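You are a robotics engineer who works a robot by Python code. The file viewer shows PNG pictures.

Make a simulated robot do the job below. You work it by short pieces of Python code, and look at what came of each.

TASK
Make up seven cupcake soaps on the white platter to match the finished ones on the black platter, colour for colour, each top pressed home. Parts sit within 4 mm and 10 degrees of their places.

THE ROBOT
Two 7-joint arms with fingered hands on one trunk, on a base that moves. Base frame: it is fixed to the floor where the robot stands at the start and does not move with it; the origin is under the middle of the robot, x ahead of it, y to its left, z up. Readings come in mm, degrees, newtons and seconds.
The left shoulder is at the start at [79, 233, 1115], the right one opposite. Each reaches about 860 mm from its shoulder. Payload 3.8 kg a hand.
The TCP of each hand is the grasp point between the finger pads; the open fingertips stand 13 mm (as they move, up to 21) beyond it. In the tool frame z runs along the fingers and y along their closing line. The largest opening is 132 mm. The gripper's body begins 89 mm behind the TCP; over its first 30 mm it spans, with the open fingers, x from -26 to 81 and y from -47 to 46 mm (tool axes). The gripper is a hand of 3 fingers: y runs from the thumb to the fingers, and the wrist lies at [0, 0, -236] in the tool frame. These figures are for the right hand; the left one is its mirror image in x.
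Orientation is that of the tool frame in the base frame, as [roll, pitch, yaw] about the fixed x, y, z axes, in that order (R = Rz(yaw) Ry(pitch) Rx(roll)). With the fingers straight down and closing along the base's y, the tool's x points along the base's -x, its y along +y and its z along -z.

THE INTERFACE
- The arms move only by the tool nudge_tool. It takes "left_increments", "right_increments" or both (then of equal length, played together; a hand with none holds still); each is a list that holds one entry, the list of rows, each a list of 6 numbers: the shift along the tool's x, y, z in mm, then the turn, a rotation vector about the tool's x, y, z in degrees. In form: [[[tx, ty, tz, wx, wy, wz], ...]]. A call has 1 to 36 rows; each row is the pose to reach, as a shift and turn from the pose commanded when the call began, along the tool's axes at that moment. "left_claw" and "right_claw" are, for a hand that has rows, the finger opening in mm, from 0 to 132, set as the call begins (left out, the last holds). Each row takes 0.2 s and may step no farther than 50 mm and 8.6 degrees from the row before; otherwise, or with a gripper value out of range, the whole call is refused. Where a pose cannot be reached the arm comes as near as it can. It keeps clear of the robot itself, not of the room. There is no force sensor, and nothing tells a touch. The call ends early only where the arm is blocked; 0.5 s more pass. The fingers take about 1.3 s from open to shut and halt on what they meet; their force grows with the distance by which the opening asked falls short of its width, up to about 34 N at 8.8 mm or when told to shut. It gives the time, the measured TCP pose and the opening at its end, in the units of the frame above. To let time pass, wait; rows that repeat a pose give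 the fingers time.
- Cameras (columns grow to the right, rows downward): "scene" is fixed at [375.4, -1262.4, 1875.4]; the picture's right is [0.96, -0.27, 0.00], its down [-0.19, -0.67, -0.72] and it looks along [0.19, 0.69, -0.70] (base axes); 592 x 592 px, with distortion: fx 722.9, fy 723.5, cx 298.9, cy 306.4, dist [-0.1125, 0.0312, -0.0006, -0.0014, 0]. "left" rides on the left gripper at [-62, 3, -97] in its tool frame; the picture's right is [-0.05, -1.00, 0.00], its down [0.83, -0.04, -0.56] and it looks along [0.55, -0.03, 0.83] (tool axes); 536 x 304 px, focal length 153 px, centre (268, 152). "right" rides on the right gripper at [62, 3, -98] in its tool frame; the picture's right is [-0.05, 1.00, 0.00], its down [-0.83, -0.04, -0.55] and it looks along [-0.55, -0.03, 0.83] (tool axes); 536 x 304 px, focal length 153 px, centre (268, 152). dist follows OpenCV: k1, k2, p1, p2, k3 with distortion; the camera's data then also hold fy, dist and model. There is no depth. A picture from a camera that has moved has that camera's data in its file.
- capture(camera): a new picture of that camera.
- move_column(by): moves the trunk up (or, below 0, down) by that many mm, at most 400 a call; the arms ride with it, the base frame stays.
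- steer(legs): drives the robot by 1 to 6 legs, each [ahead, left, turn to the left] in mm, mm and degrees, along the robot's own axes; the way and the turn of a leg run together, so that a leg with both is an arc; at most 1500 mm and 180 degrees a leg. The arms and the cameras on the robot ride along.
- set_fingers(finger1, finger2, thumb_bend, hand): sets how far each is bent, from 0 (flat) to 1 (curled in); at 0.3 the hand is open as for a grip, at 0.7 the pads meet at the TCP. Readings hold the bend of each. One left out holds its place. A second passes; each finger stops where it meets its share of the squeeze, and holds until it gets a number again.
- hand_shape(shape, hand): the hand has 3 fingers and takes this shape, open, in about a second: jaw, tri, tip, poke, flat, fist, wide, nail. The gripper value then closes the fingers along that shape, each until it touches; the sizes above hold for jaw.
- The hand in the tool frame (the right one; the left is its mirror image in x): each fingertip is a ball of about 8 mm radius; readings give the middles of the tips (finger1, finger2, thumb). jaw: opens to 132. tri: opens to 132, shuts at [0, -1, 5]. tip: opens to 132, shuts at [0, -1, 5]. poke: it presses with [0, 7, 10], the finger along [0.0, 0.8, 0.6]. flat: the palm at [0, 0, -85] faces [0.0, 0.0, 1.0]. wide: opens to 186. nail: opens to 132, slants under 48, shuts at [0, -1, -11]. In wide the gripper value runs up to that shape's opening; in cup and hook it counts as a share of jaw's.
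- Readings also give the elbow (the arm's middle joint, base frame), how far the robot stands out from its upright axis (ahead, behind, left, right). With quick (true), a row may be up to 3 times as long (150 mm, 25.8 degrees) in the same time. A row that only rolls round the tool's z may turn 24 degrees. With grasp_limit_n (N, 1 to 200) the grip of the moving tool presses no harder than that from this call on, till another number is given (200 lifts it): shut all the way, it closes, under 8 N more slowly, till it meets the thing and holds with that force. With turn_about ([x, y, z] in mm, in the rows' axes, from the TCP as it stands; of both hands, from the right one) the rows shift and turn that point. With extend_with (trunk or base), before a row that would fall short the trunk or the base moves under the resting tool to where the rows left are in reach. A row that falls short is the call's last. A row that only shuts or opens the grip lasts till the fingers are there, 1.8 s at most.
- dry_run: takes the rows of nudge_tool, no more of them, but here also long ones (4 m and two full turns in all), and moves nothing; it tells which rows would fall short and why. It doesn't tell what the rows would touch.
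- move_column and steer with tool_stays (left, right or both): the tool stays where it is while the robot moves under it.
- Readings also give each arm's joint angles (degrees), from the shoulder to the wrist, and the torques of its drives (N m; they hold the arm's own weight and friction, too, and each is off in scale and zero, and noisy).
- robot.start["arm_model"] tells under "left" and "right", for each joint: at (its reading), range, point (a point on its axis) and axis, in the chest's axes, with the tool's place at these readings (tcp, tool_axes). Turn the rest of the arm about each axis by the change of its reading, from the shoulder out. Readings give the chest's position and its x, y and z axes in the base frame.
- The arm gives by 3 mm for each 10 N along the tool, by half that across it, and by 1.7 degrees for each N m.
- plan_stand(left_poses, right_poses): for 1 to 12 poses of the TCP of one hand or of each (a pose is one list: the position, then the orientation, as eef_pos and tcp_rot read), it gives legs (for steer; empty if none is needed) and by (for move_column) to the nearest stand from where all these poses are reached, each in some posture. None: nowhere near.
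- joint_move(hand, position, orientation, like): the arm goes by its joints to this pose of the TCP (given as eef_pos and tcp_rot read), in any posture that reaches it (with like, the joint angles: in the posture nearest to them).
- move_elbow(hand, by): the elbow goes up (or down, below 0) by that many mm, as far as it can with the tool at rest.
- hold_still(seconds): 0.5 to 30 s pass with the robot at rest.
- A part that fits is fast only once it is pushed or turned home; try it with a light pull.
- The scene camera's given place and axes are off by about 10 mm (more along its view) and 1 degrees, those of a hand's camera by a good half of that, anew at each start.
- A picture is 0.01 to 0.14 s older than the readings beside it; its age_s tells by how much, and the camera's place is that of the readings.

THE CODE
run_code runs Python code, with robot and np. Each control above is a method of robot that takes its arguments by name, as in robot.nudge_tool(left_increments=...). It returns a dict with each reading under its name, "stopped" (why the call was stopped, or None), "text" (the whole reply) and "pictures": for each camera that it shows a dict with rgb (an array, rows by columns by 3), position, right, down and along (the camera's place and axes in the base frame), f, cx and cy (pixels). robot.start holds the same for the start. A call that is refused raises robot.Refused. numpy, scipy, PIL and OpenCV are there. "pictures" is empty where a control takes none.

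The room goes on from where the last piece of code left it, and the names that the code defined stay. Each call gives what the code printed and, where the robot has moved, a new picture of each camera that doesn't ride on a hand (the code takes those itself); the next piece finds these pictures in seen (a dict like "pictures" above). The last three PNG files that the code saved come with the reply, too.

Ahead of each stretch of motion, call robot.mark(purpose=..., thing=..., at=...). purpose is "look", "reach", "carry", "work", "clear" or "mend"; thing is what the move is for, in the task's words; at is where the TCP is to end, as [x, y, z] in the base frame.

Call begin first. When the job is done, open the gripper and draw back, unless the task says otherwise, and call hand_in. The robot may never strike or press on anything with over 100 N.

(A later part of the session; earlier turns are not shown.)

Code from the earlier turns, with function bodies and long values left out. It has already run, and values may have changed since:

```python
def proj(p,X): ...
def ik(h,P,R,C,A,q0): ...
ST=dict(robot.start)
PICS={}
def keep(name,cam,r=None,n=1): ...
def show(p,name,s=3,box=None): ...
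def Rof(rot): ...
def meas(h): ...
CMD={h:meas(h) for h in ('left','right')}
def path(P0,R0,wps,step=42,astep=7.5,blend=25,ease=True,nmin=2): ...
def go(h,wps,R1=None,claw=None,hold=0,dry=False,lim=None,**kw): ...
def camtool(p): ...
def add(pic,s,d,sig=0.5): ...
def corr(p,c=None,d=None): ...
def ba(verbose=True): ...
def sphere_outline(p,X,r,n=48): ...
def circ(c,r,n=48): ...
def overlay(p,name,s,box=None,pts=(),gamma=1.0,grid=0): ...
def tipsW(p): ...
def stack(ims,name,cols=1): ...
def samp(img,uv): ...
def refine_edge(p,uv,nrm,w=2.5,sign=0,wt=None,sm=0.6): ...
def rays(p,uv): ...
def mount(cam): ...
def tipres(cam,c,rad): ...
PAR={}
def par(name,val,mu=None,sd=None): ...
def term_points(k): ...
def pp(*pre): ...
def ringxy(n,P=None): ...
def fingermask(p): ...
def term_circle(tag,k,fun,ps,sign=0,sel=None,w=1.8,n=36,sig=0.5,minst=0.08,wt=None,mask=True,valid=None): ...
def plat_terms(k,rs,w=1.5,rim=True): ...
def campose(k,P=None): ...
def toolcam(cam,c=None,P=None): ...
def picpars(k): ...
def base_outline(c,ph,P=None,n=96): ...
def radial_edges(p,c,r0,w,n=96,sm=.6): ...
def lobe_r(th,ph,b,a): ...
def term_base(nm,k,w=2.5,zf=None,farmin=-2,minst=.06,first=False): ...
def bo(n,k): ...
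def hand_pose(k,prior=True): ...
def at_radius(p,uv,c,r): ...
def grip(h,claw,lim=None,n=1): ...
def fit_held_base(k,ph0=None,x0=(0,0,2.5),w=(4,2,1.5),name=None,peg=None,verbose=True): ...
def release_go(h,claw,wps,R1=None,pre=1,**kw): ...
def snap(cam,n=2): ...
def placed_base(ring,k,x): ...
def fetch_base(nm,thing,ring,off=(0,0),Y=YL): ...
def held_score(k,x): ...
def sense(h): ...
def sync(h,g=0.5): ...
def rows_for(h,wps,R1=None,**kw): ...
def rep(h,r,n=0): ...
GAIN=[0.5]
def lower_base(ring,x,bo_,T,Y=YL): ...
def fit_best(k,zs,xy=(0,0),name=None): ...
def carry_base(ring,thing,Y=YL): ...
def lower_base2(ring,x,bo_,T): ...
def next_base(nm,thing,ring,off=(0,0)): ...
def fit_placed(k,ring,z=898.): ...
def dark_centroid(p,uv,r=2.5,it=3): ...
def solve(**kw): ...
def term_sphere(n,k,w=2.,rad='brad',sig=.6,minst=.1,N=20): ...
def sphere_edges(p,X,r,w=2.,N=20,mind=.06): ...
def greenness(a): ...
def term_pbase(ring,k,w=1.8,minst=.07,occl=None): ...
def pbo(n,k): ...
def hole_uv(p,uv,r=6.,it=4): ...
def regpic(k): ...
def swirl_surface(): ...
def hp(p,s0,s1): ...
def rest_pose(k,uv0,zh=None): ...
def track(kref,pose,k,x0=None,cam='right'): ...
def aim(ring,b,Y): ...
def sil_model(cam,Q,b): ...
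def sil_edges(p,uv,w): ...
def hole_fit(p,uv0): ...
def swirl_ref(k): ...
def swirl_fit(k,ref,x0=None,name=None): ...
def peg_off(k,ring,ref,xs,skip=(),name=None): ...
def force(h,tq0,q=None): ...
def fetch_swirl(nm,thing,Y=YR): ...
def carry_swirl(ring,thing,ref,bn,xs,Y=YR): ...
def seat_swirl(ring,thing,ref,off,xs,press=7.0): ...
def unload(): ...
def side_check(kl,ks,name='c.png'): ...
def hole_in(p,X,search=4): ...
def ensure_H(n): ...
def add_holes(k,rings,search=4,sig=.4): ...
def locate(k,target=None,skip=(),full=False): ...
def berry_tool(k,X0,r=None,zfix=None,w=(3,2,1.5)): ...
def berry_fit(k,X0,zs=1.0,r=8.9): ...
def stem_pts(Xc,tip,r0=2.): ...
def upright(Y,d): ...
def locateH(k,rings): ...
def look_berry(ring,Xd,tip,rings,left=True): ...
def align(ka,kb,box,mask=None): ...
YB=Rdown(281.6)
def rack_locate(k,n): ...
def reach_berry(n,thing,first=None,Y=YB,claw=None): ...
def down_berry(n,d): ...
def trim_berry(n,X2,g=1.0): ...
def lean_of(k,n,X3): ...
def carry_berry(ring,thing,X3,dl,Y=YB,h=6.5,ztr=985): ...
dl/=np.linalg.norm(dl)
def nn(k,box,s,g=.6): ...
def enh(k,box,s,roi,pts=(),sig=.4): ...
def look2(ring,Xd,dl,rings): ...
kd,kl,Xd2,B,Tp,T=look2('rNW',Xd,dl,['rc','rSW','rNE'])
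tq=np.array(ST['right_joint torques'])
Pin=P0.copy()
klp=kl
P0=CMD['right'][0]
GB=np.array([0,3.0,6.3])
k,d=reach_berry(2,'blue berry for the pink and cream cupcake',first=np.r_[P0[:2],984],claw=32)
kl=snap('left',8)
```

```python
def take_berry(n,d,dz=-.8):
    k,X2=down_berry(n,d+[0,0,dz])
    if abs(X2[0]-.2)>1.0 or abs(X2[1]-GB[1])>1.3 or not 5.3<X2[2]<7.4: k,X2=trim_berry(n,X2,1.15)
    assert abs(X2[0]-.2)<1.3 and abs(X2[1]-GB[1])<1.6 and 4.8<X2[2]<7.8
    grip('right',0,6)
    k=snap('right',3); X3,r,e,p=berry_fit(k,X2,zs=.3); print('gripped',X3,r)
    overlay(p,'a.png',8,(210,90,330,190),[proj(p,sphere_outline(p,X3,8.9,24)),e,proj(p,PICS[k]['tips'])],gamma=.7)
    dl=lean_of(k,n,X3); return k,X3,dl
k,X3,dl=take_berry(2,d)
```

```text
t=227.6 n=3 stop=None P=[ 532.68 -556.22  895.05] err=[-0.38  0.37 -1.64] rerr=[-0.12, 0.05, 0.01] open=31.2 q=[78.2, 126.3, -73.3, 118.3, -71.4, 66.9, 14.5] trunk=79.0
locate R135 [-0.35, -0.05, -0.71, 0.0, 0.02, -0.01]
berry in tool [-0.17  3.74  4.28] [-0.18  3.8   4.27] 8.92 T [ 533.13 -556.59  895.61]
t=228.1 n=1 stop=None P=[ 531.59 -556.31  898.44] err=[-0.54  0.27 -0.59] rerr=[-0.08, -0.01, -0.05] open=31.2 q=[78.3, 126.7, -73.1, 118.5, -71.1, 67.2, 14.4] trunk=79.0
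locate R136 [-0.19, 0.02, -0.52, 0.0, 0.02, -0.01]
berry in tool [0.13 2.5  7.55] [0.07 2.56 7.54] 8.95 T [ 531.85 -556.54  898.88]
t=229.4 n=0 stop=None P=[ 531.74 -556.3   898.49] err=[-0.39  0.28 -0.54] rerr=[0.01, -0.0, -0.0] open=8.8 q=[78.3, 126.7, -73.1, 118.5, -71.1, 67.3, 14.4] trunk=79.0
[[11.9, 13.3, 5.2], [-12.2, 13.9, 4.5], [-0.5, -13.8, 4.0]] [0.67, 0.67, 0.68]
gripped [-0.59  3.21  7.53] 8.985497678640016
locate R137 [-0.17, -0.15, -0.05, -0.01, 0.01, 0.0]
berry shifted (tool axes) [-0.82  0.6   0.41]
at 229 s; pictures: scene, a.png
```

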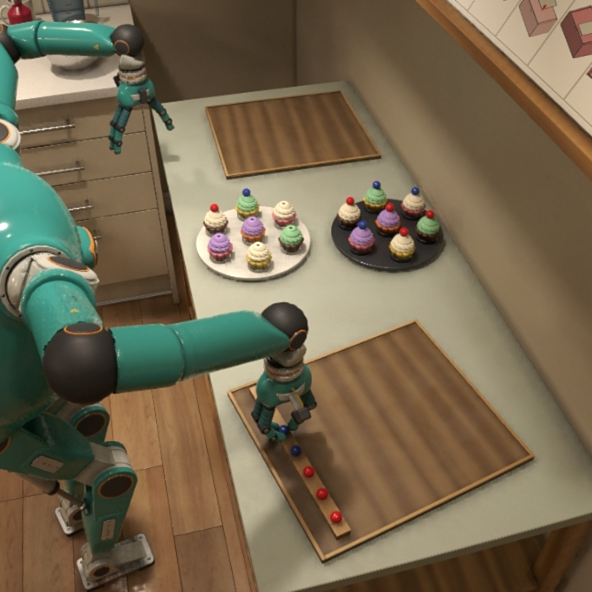

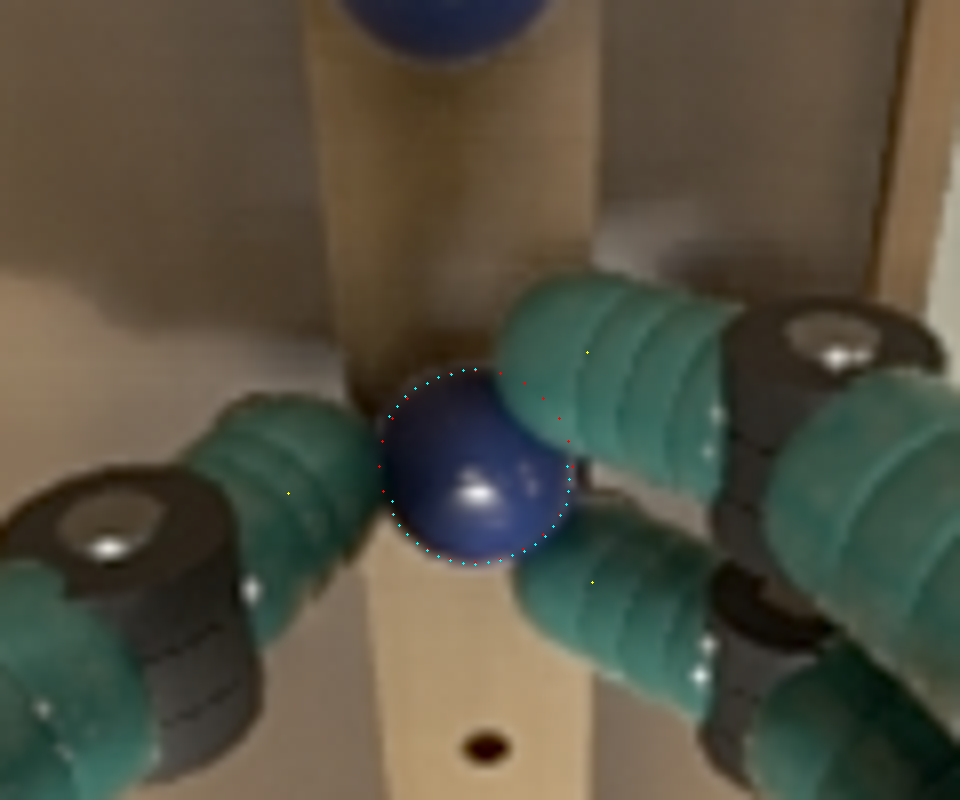

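```python
dl=np.array([.04,-.03,1]); dl/=np.linalg.norm(dl)
H=PAR['pt_H_rNE']
go('right',[[532,-556,950],[560,-450,985],[670,-20,985],H+[3,0,33]],YB,dry=True)
```

```text
16 every row is in reach
right fingertips at the last pose, as now bent (base frame): [[666.0, -12.0, 956.0], [660.0, 11.0, 956.0], [690.0, 5.0, 957.0]]
at 229 s; pictures: scene
```

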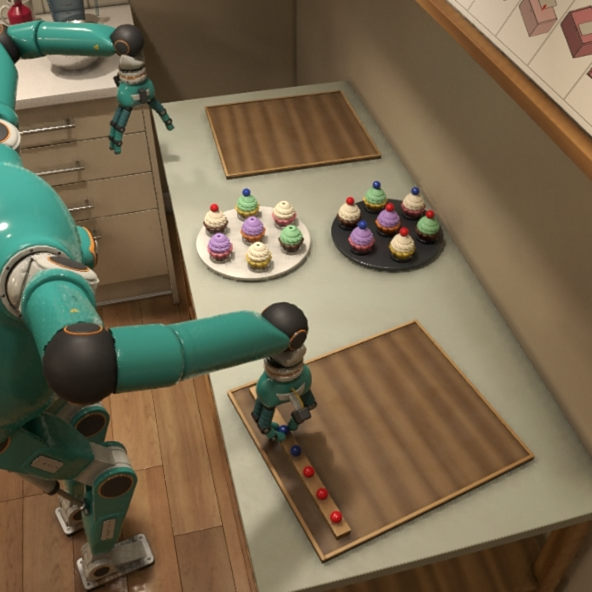

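```python
tip=carry_berry('rNE','blue berry for the pink and cream cupcake',X3,dl,h=6.5)
kd,kl,Xd,B,Tp,T=look2('rNE',X3,dl,['rNE','rc','rSW','rSE','rS'])
overlay(PICS[kd],'b.png',3,gamma=.7)
```

```text
t=233.1 n=16 stop=None P=[675.32   2.51 961.59] err=[-0.08 -1.25 -1.97] rerr=[0.06, 0.05, 0.11] open=8.7 q=[118.4, 26.0, -68.6, 49.8, -89.4, 98.8, 53.0] trunk=79.0
locate R138 [0.25, -0.77, -0.48] {'H_rNE': [-0.3, -0.9], 'H_rc': [-0.4, 0.1], 'H_rSW': [-1.0, 0.2]}
R138 berry tool [-0.71  3.67  7.51] berry-H [-1.37 -1.57 24.44] tip-H [-0.61 -2.21  4.47] T-CMD [-0.11 -1.75 -1.26] tips [[12.2, 13.0, 6.3], [-12.2, 13.9, 4.5], [-0.3, -12.3, 4.1]]
at 233 s; pictures: scene, a.png, b.png
```

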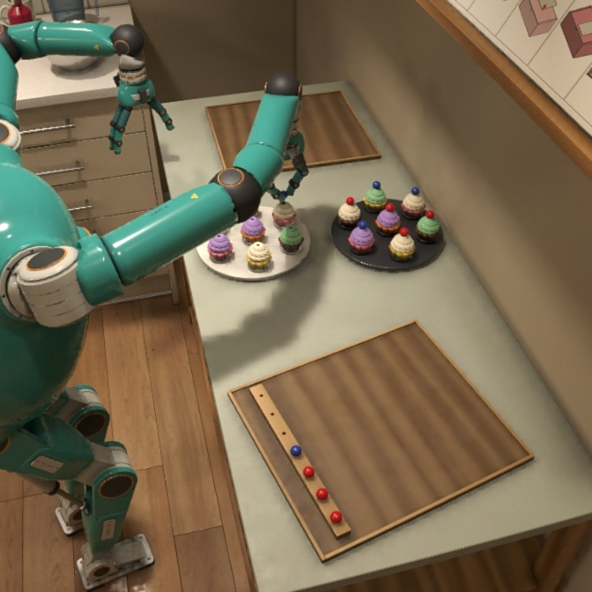

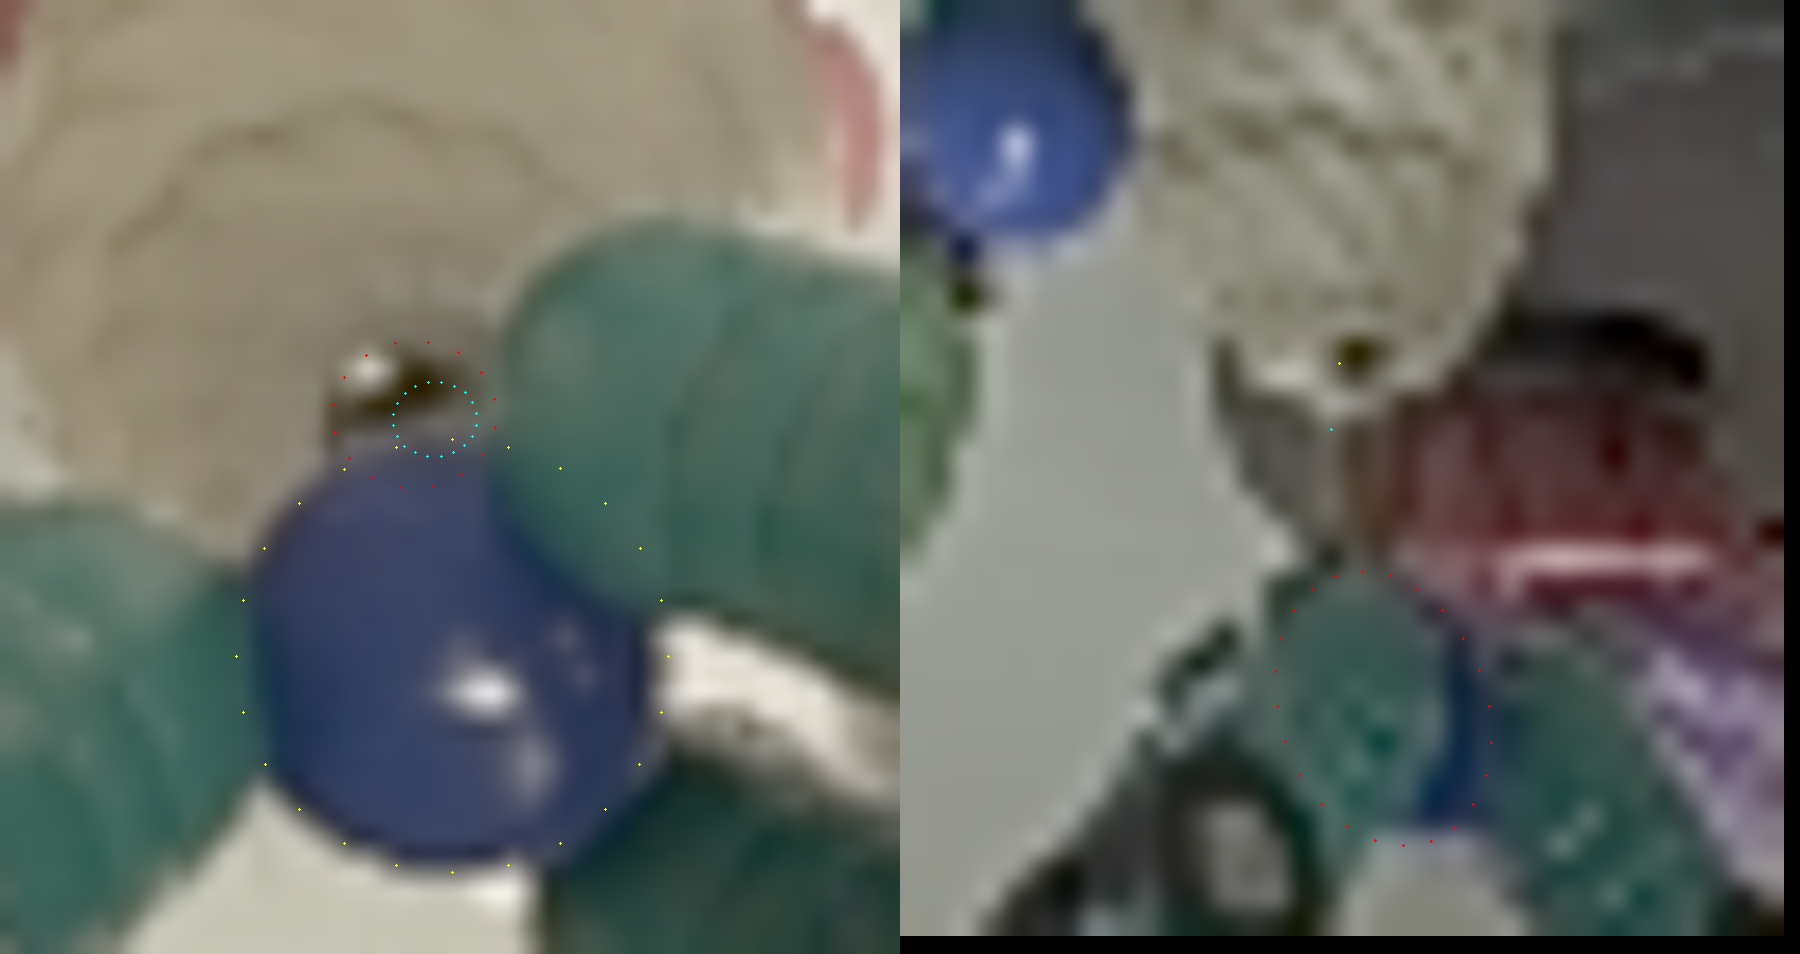

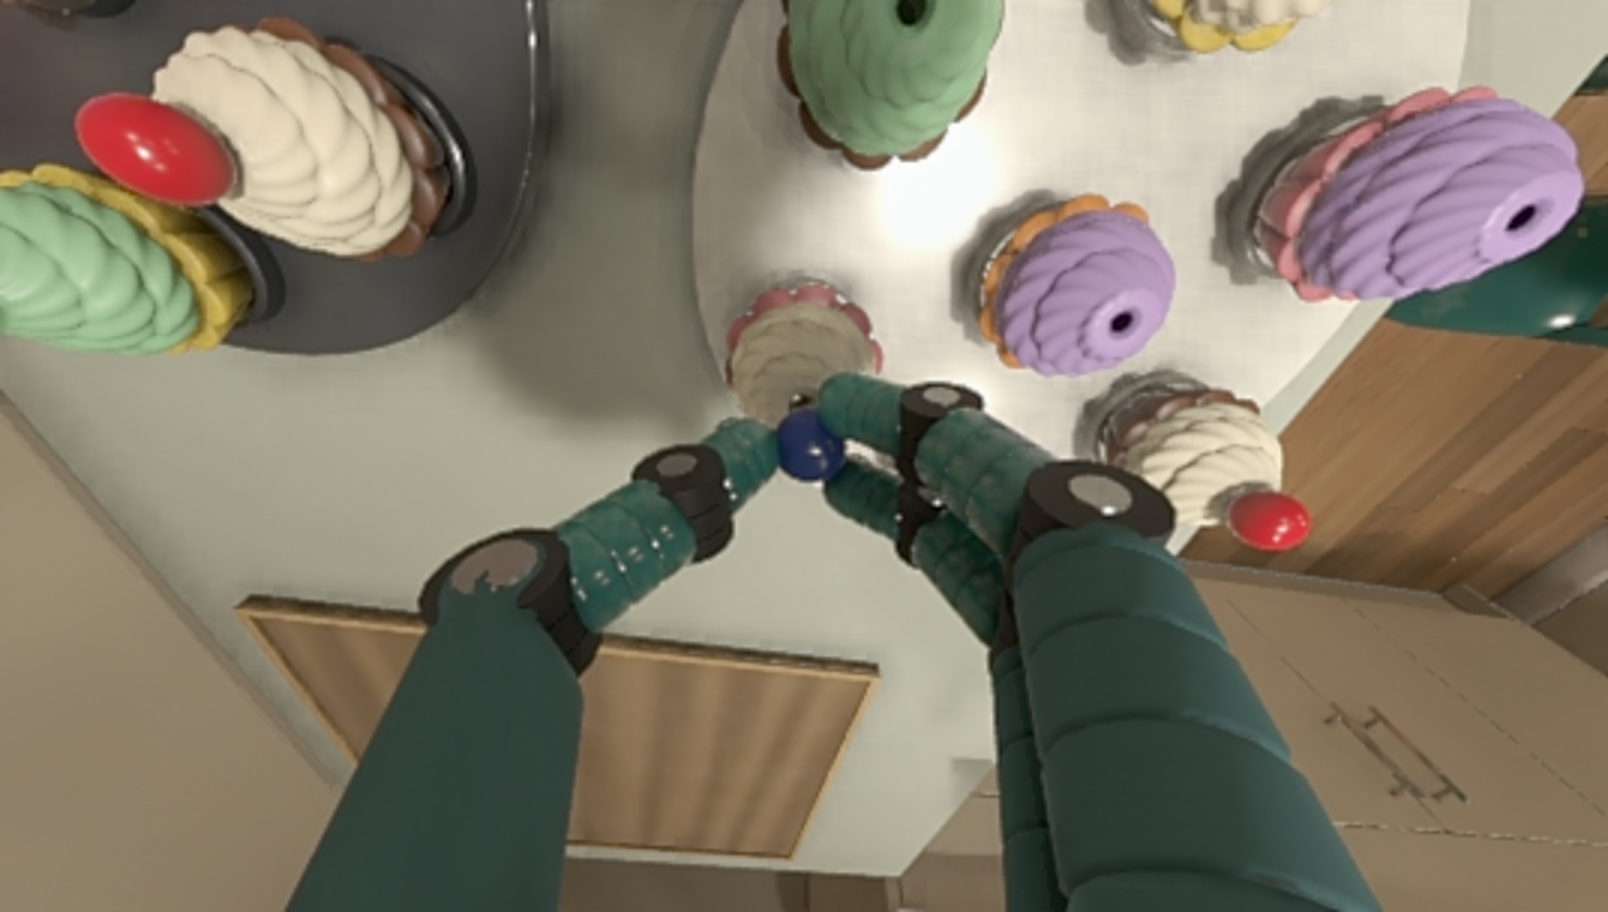

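```python
def seat_berry(ring,thing,Xd,dl,rings,B,Tp,T,extra=(0,0)):
    H=PAR['pt_H_'+ring]; GAIN[0]=0
    robot.mark(purpose='work',thing=thing,at=list(T+(H+[0,0,9.6]-B)))
    off=.75*Tp+.25*B-H; off[2]=Tp[2]-H[2]; off[:2]-=extra; e=T-CMD['right'][0]
    if np.hypot(off[0],off[1])>1.1:
        dxy=-off[:2]+.5*e[:2]
        go('right',[CMD['right'][0]+[dxy[0],dxy[1],-max(off[2]-2.0,0)+.3*e[2]]],nmin=1)
        kd,kl,Xd,B,Tp,T=look2(ring,Xd,dl,rings)
        off=.75*Tp+.25*B-H; off[2]=Tp[2]-H[2]; off[:2]-=extra; e=T-CMD['right'][0]
    return Xd,B,Tp,T,off,e
def slide_in(ring,Xd,dl,rings,B,off,e):
    H=PAR['pt_H_'+ring]; assert np.hypot(off[0],off[1])<1.7
    tq=np.array(ST['right_joint torques']); P0=CMD['right'][0]; dxy=-off[:2]*.8+.2*e[:2]; dz=-(B[2]-H[2]-9.6)+.3*e[2]
    go('right',[P0+[dxy[0],dxy[1],-max(off[2],1.)],P0+[dxy[0],dxy[1],dz]],nmin=4,ease=False,blend=1)
    print('F',force('right',tq))
    return look2(ring,Xd,dl,rings)
Xd,B,Tp,T,off,e=seat_berry('rNE','blue berry into the cream top',Xd,dl,['rc','rSW','rSE'],B,Tp,T); print(off,e)
```

```text
t=233.7 n=1 stop=None P=[676.49   3.22 958.61] err=[ 0.38 -1.22 -1.32] rerr=[-0.03, -0.06, -0.03] open=8.7 q=[118.3, 25.5, -68.7, 49.0, -89.6, 98.5, 52.7] trunk=79.0
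locate R140 [-0.21, -0.45, -0.46] {'H_rc': [-0.4, -0.1], 'H_rSW': [-1.1, 0.0]}
R140 berry tool [-0.69  3.67  7.5 ] berry-H [ 0.28 -0.49 21.66] tip-H [ 1.05 -1.13  1.68] T-CMD [ 0.78 -1.83 -1.21] tips [[12.2, 13.0, 6.3], [-12.2, 13.9, 4.5], [-0.3, -12.3, 4.1]]
[ 0.86 -0.97  1.68] [ 0.78 -1.83 -1.21]
at 234 s; pictures: scene, a.png
```

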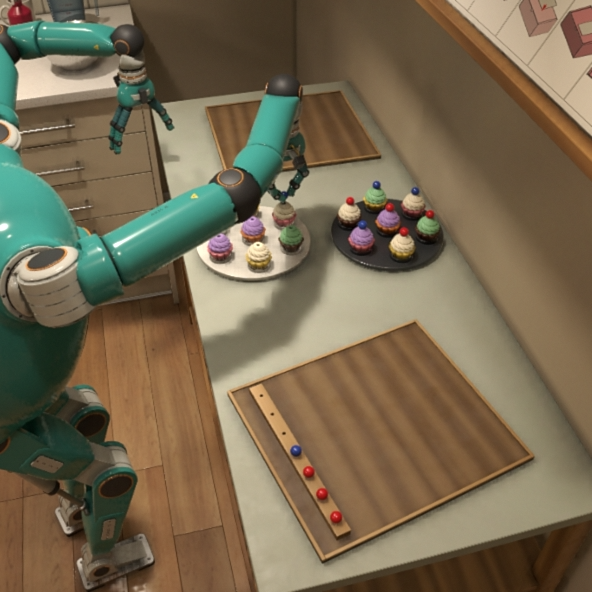

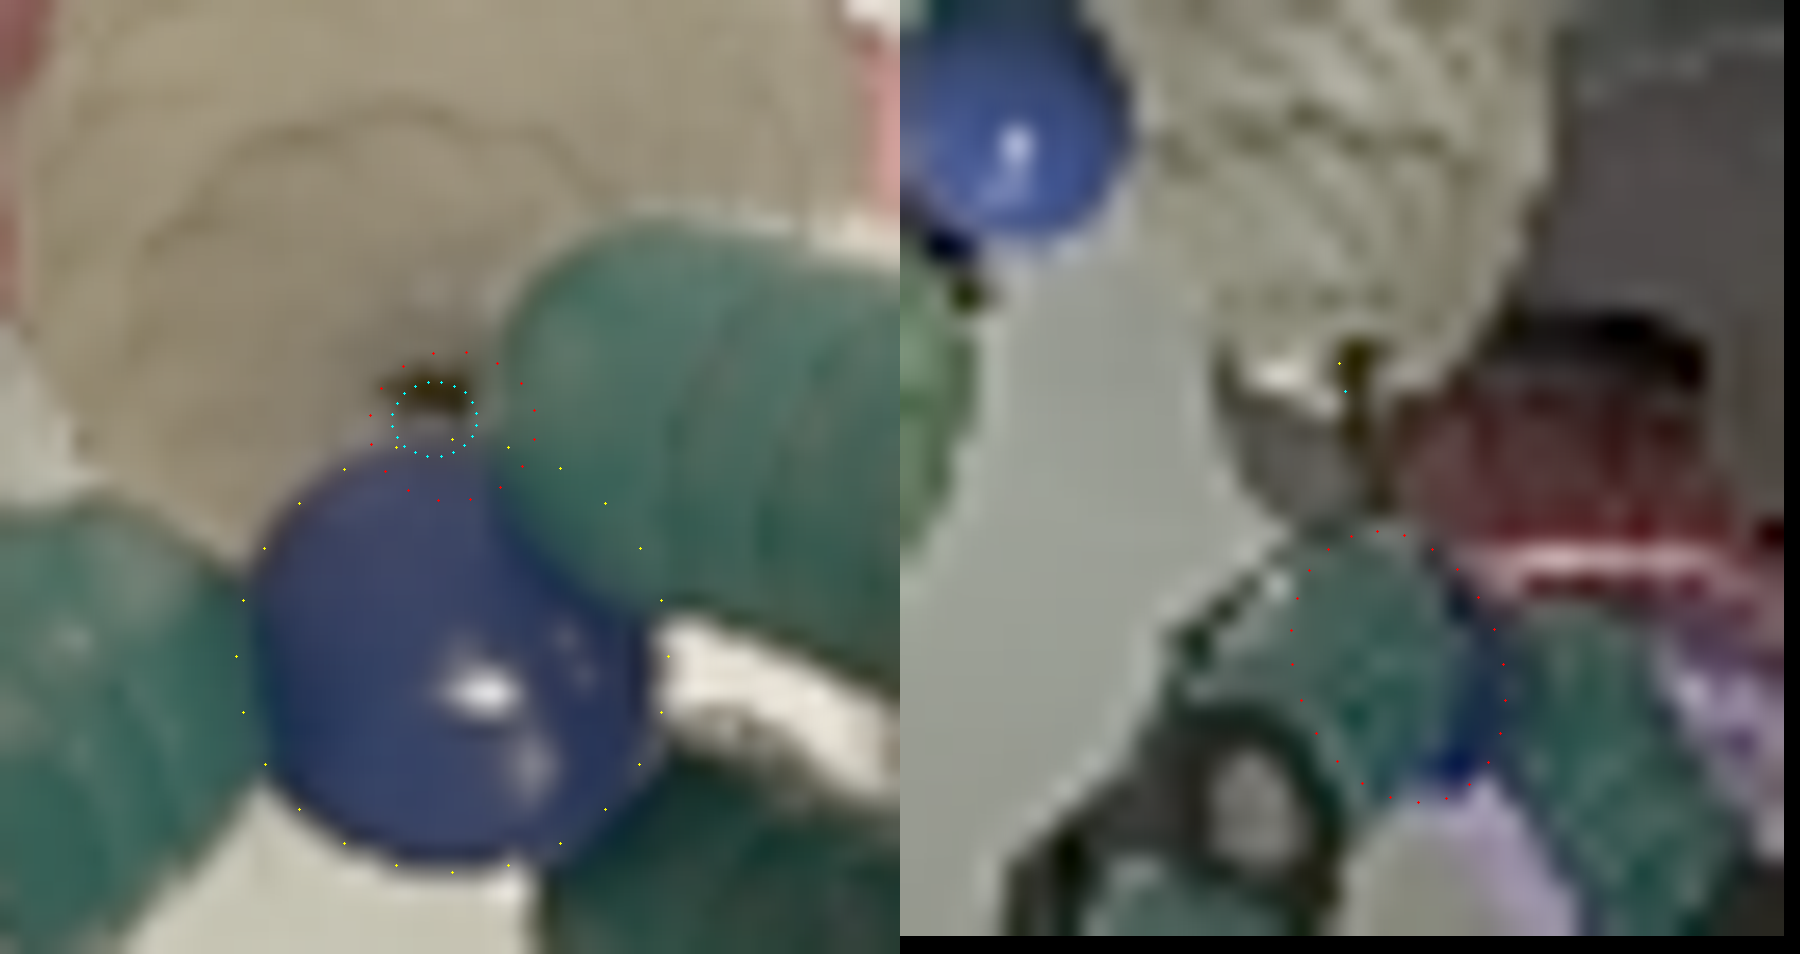

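```python
off[:2]=[.4,-.8]
kd,kl,Xd,B,Tp,T=slide_in('rNE',Xd,dl,['rc','rSW','rSE'],B,off,e)
```

```text
t=235.0 n=4 stop=None P=[675.65   4.19 947.49] err=[-0.29 -0.52 -0.01] rerr=[-0.03, 0.05, -0.03] open=8.7 q=[117.3, 25.5, -69.0, 49.8, -89.9, 97.4, 53.1] trunk=79.0
F [-0.2  -0.83 -0.18]
locate R142 [-0.44, -0.61, 0.04] {'H_rc': [-0.9, 0.3]}
R142 berry tool [-0.62  3.67  7.48] berry-H [-0.27  0.64 10.08] tip-H [ 0.49  0.   -9.89] T-CMD [ 0.37 -0.91 -0.38] tips [[12.2, 13.0, 6.3], [-12.2, 13.9, 4.5], [-0.3, -12.3, 4.1]]
at 235 s; pictures: scene, a.png
```

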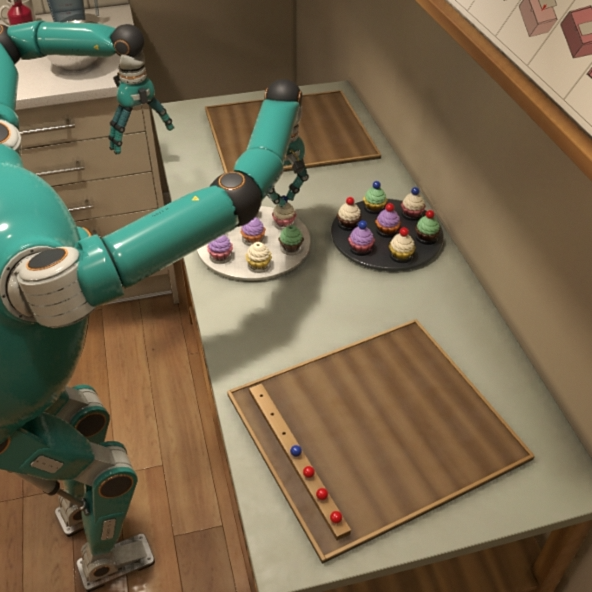

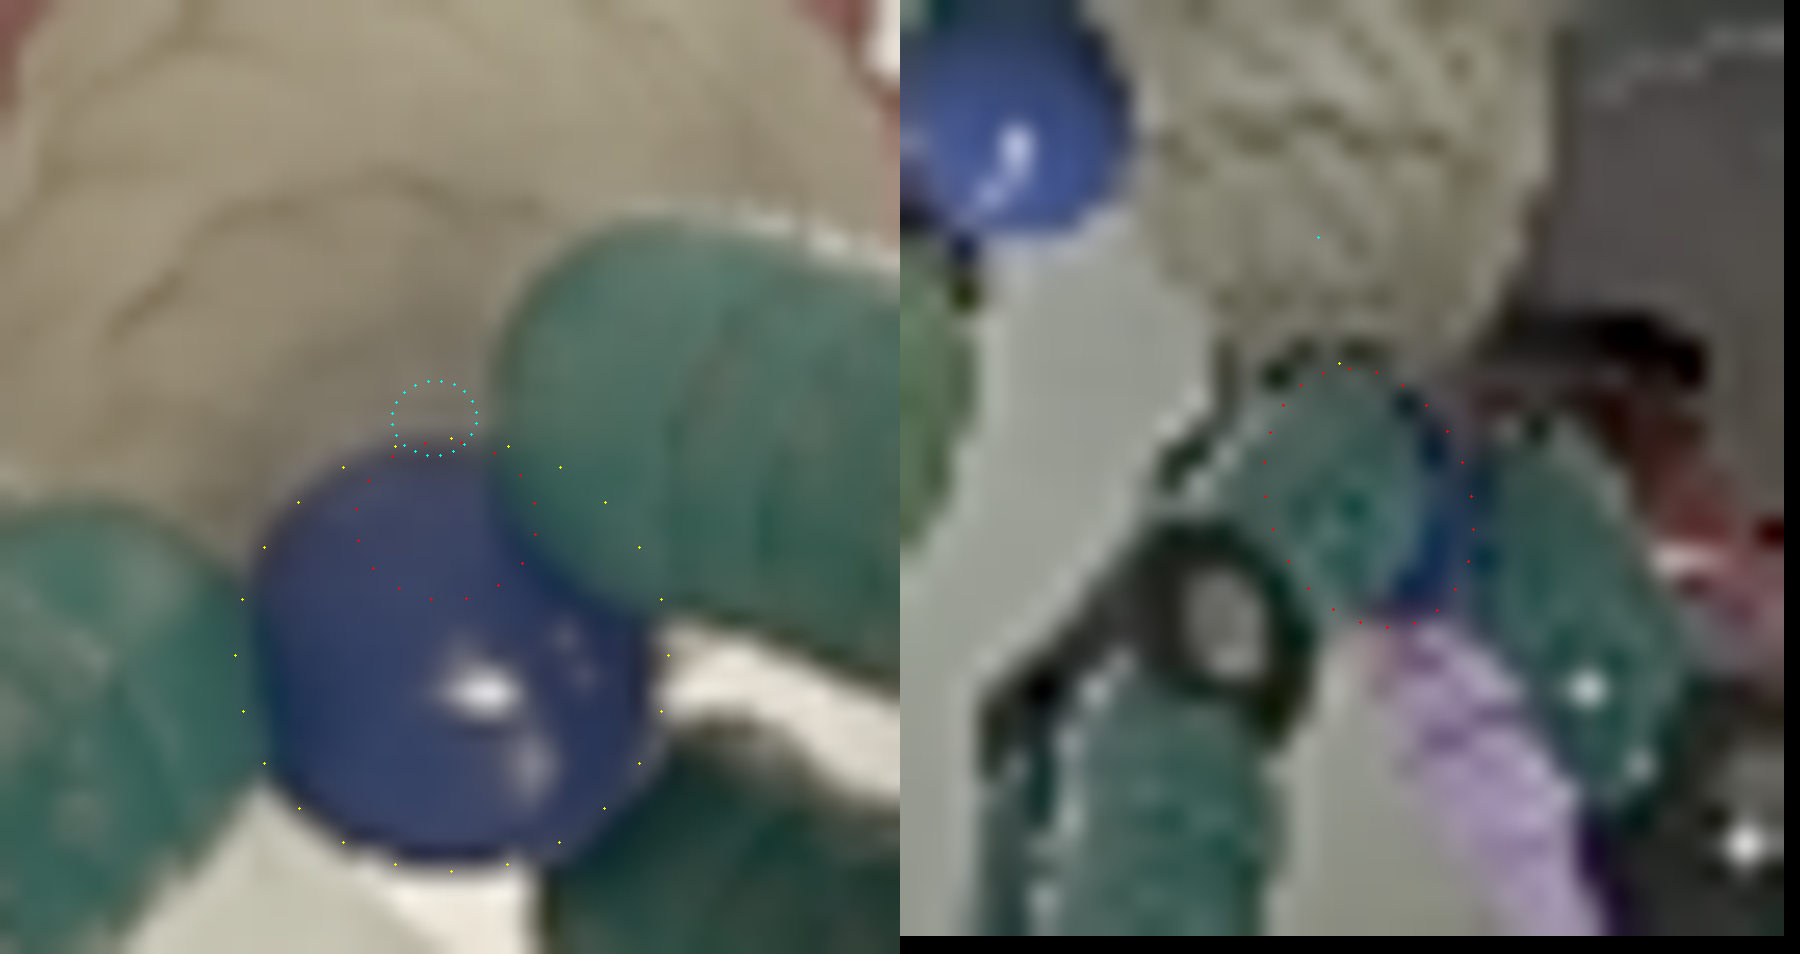

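```python
P0=CMD['right'][0]; GB=np.array([0,3.0,6.8])
k,d=reach_berry(3,'blue berry for the pink and purple cupcake',first=np.r_[P0[:2],986],claw=32)
kl=snap('left',8); overlay(PICS[kl],'b.png',8,(200,190,370,304),gamma=.65)
```

```text
t=240.0 n=19 stop=None P=[ 539.62 -598.72  921.23] err=[-1.82  1.98 -0.77] rerr=[0.14, -0.0, 0.03] open=33.5 q=[83.7, 128.4, -77.1, 111.0, -68.7, 72.1, 5.3] trunk=79.0
locate R144 [0.44, -0.06, 0.13, -0.0, -0.01, -0.02]
to grasp [  2.28  -1.94 -22.96] tilt [-0.04 -0.2  -0.17]
at 240 s; pictures: scene, a.png, b.png
```

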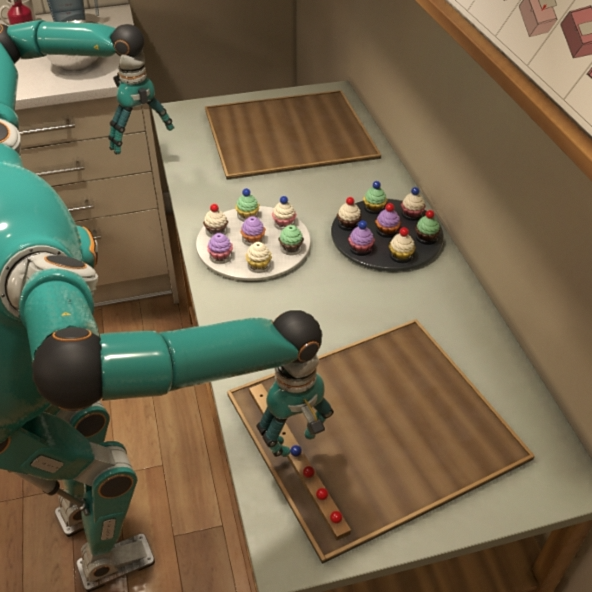

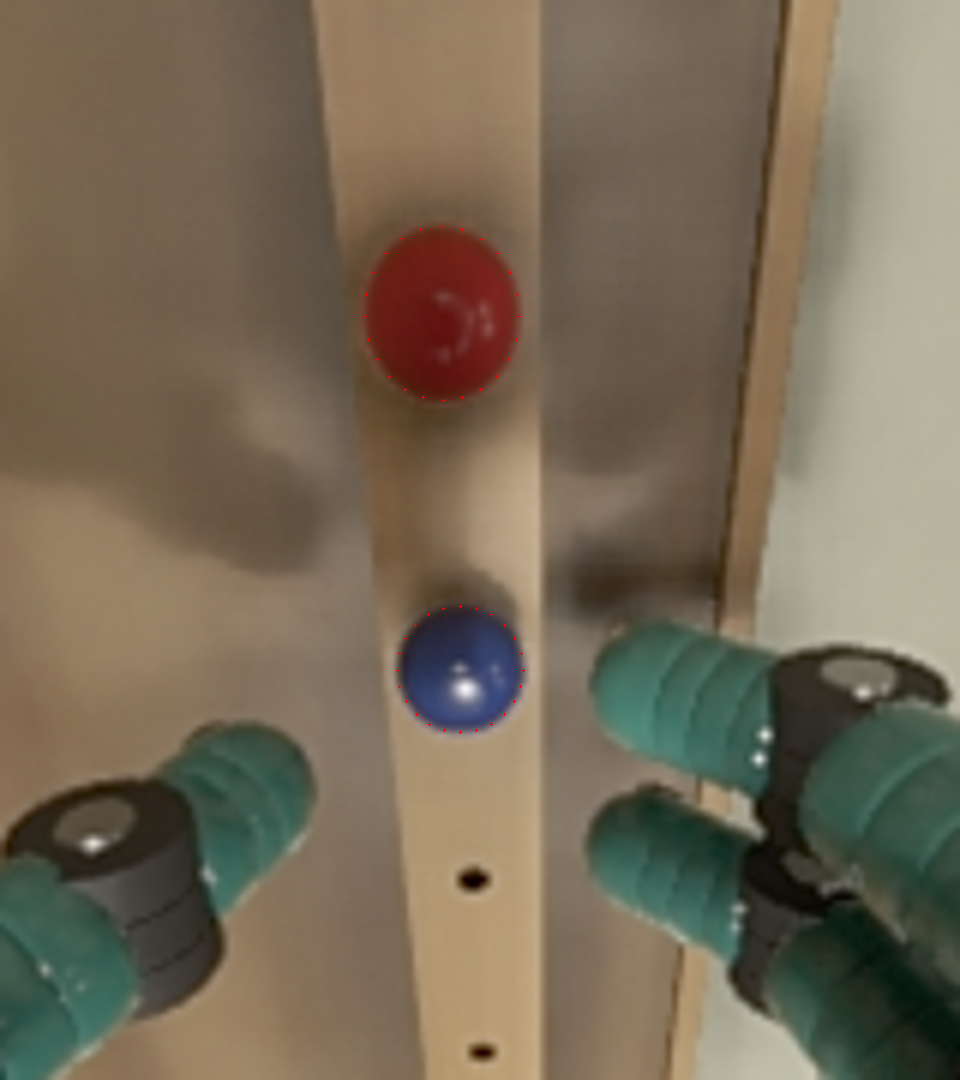

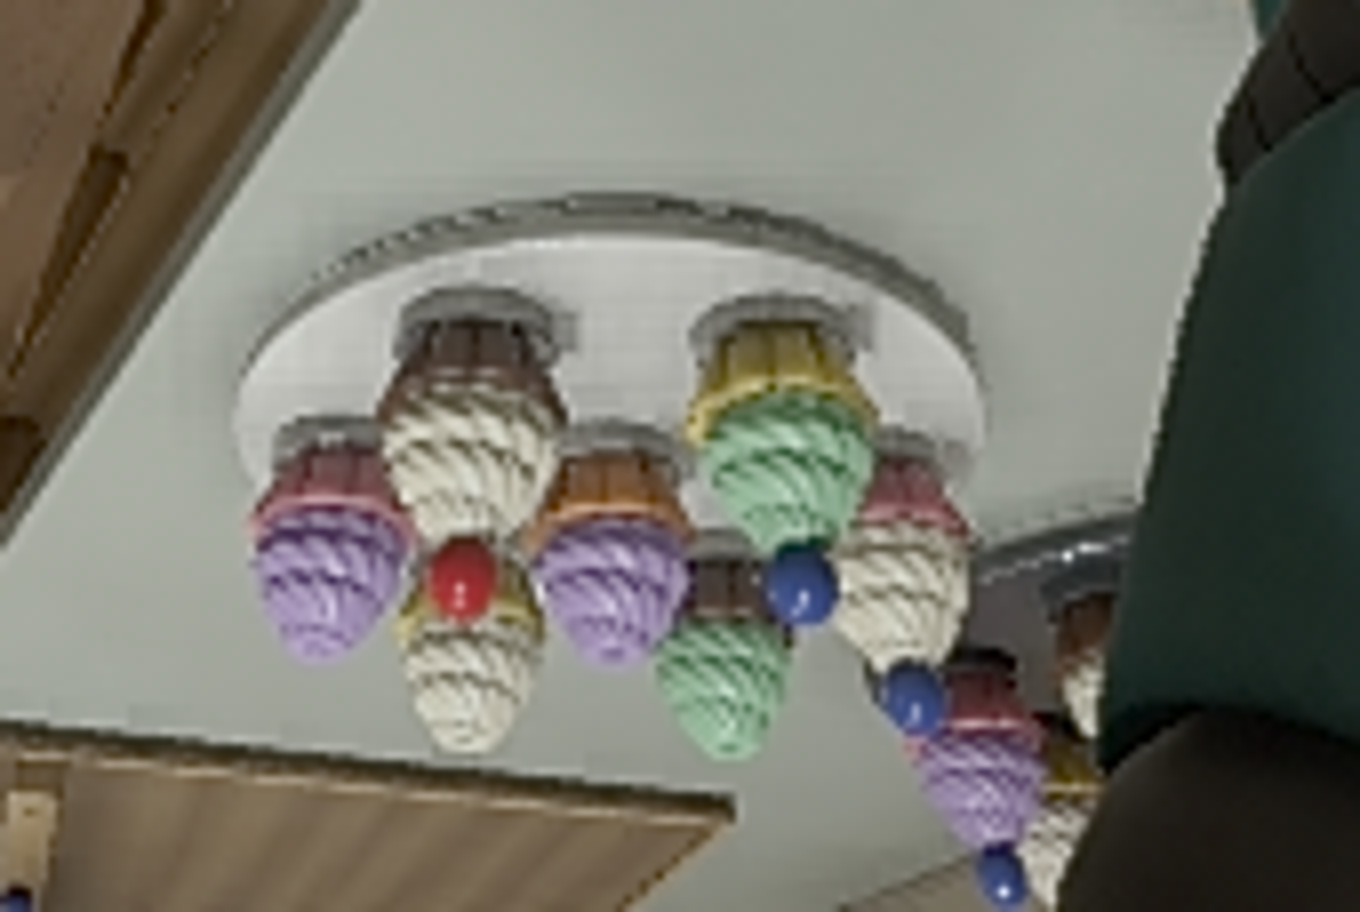

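```python
def take_berry(n,d,k0,dz=0.):
    e=hand_pose(k0,False)[0]-CMD['right'][0]; print('e',e)
    k,X2=down_berry(n,d+np.r_[.4*e[:2],dz])
    if abs(X2[0])>1.3 or abs(X2[1]-GB[1])>1.5 or not 5.8<X2[2]<8.2: k,X2=trim_berry(n,X2,.9)
    assert abs(X2[0])<1.4 and abs(X2[1]-GB[1])<1.7 and 5.2<X2[2]<8.4
    grip('right',0,6)
    k=snap('right',3); X3,r,e,p=berry_fit(k,X2,zs=.3); print('gripped',X3,r)
    overlay(p,'a.png',8,(210,90,330,190),[proj(p,sphere_outline(p,X3,8.9,24)),e,proj(p,PICS[k]['tips'])],gamma=.7)
    dl=lean_of(k,n,X3); dl=np.r_[dl[:2]*.7,1.]; dl/=np.linalg.norm(dl); print('lean',dl); return k,X3,dl
k,X3,dl=take_berry(3,d,k)
```

```text
e [-1.54  1.14 -0.61]
t=241.1 n=3 stop=None P=[ 541.59 -600.53  899.01] err=[-0.78  0.86  0.27] rerr=[-0.12, -0.03, 0.02] open=33.5 q=[82.0, 127.0, -79.2, 111.0, -69.8, 68.3, 5.4] trunk=79.0
locate R146 [0.29, -0.04, -0.27, 0.0, 0.0, -0.02]
berry in tool [-0.04  2.88  7.88] [-0.19  2.93  7.88] 8.85 T [ 541.33 -600.76  899.2 ]
t=242.8 n=0 stop=None P=[ 541.72 -600.48  899.4 ] err=[-0.66  0.91  0.67] rerr=[-0.0, -0.01, -0.05] open=10.4 q=[82.1, 127.0, -79.1, 110.9, -69.8, 68.3, 5.4] trunk=79.0
[[12.3, 12.7, 5.0], [-11.7, 10.4, 4.3], [-0.2, -15.5, 4.1]] [0.67, 0.69, 0.66]
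gripped [0.85 1.53 7.86] 8.97310900436193
locate R147 [0.32, -0.16, -0.07, -0.01, -0.01, -0.0]
berry shifted (tool axes) [ 0.85 -1.44 -0.18]
lean [-0.04  0.07  1.  ]
at 243 s; pictures: scene, a.png
```

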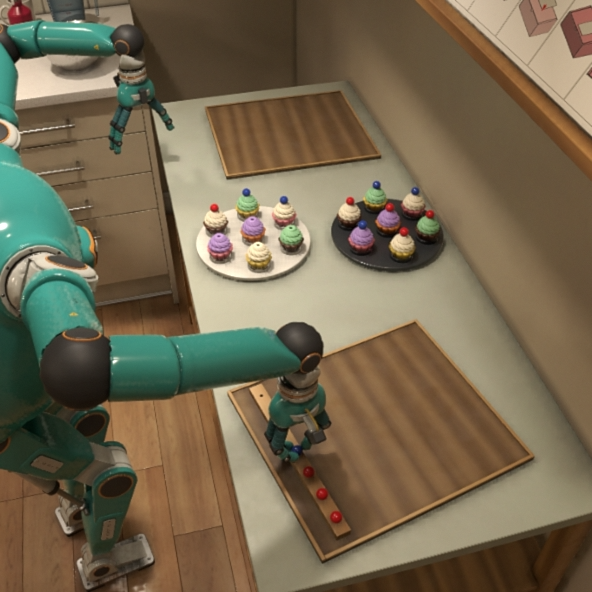

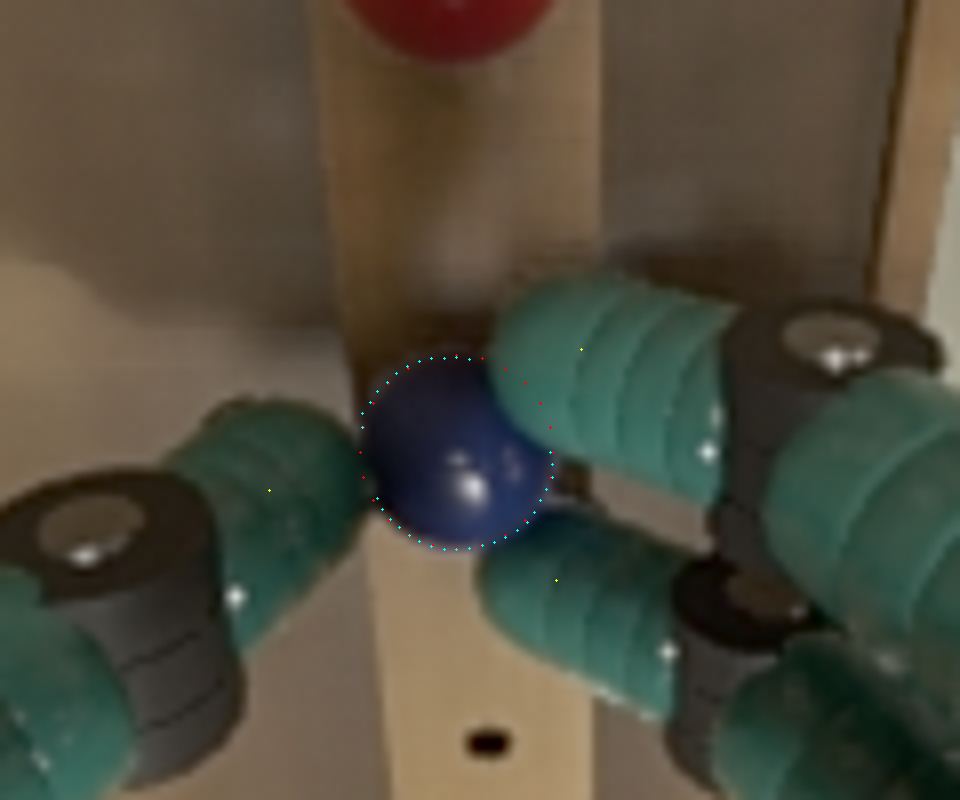

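```python
tip=carry_berry('rSW','blue berry for the pink and purple cupcake',X3,dl,h=6.5)
RG=['rc','rS','rSE']
kd,kl,Xd,B,Tp,T=look2('rSW',X3,dl,RG)
overlay(PICS[kd],'b.png',3,gamma=.7)
```

```text
t=246.2 n=15 stop=None P=[517.41 -69.46 964.85] err=[2.44 1.62 0.88] rerr=[-0.19, 0.35, 0.0] open=0.0 q=[114.2, 44.3, -67.0, 106.7, -84.1, 99.1, 91.5] trunk=79.0
locate R148 [0.35, -0.74, 0.27] {'H_rc': [0.1, 0.3], 'H_rS': [1.1, 0.4], 'H_rSE': [-0.4, 0.1]}
R148 berry tool [0.85 1.53 7.86] berry-H [ 2.05  1.03 26.73] tip-H [1.92 0.96 6.73] T-CMD [ 1.13  0.41 -0.13] tips [[11.9, 3.3, 3.7], [-12.0, 2.4, 3.2], [0.2, -6.2, 2.8]]
at 246 s; pictures: scene, a.png, b.png
```

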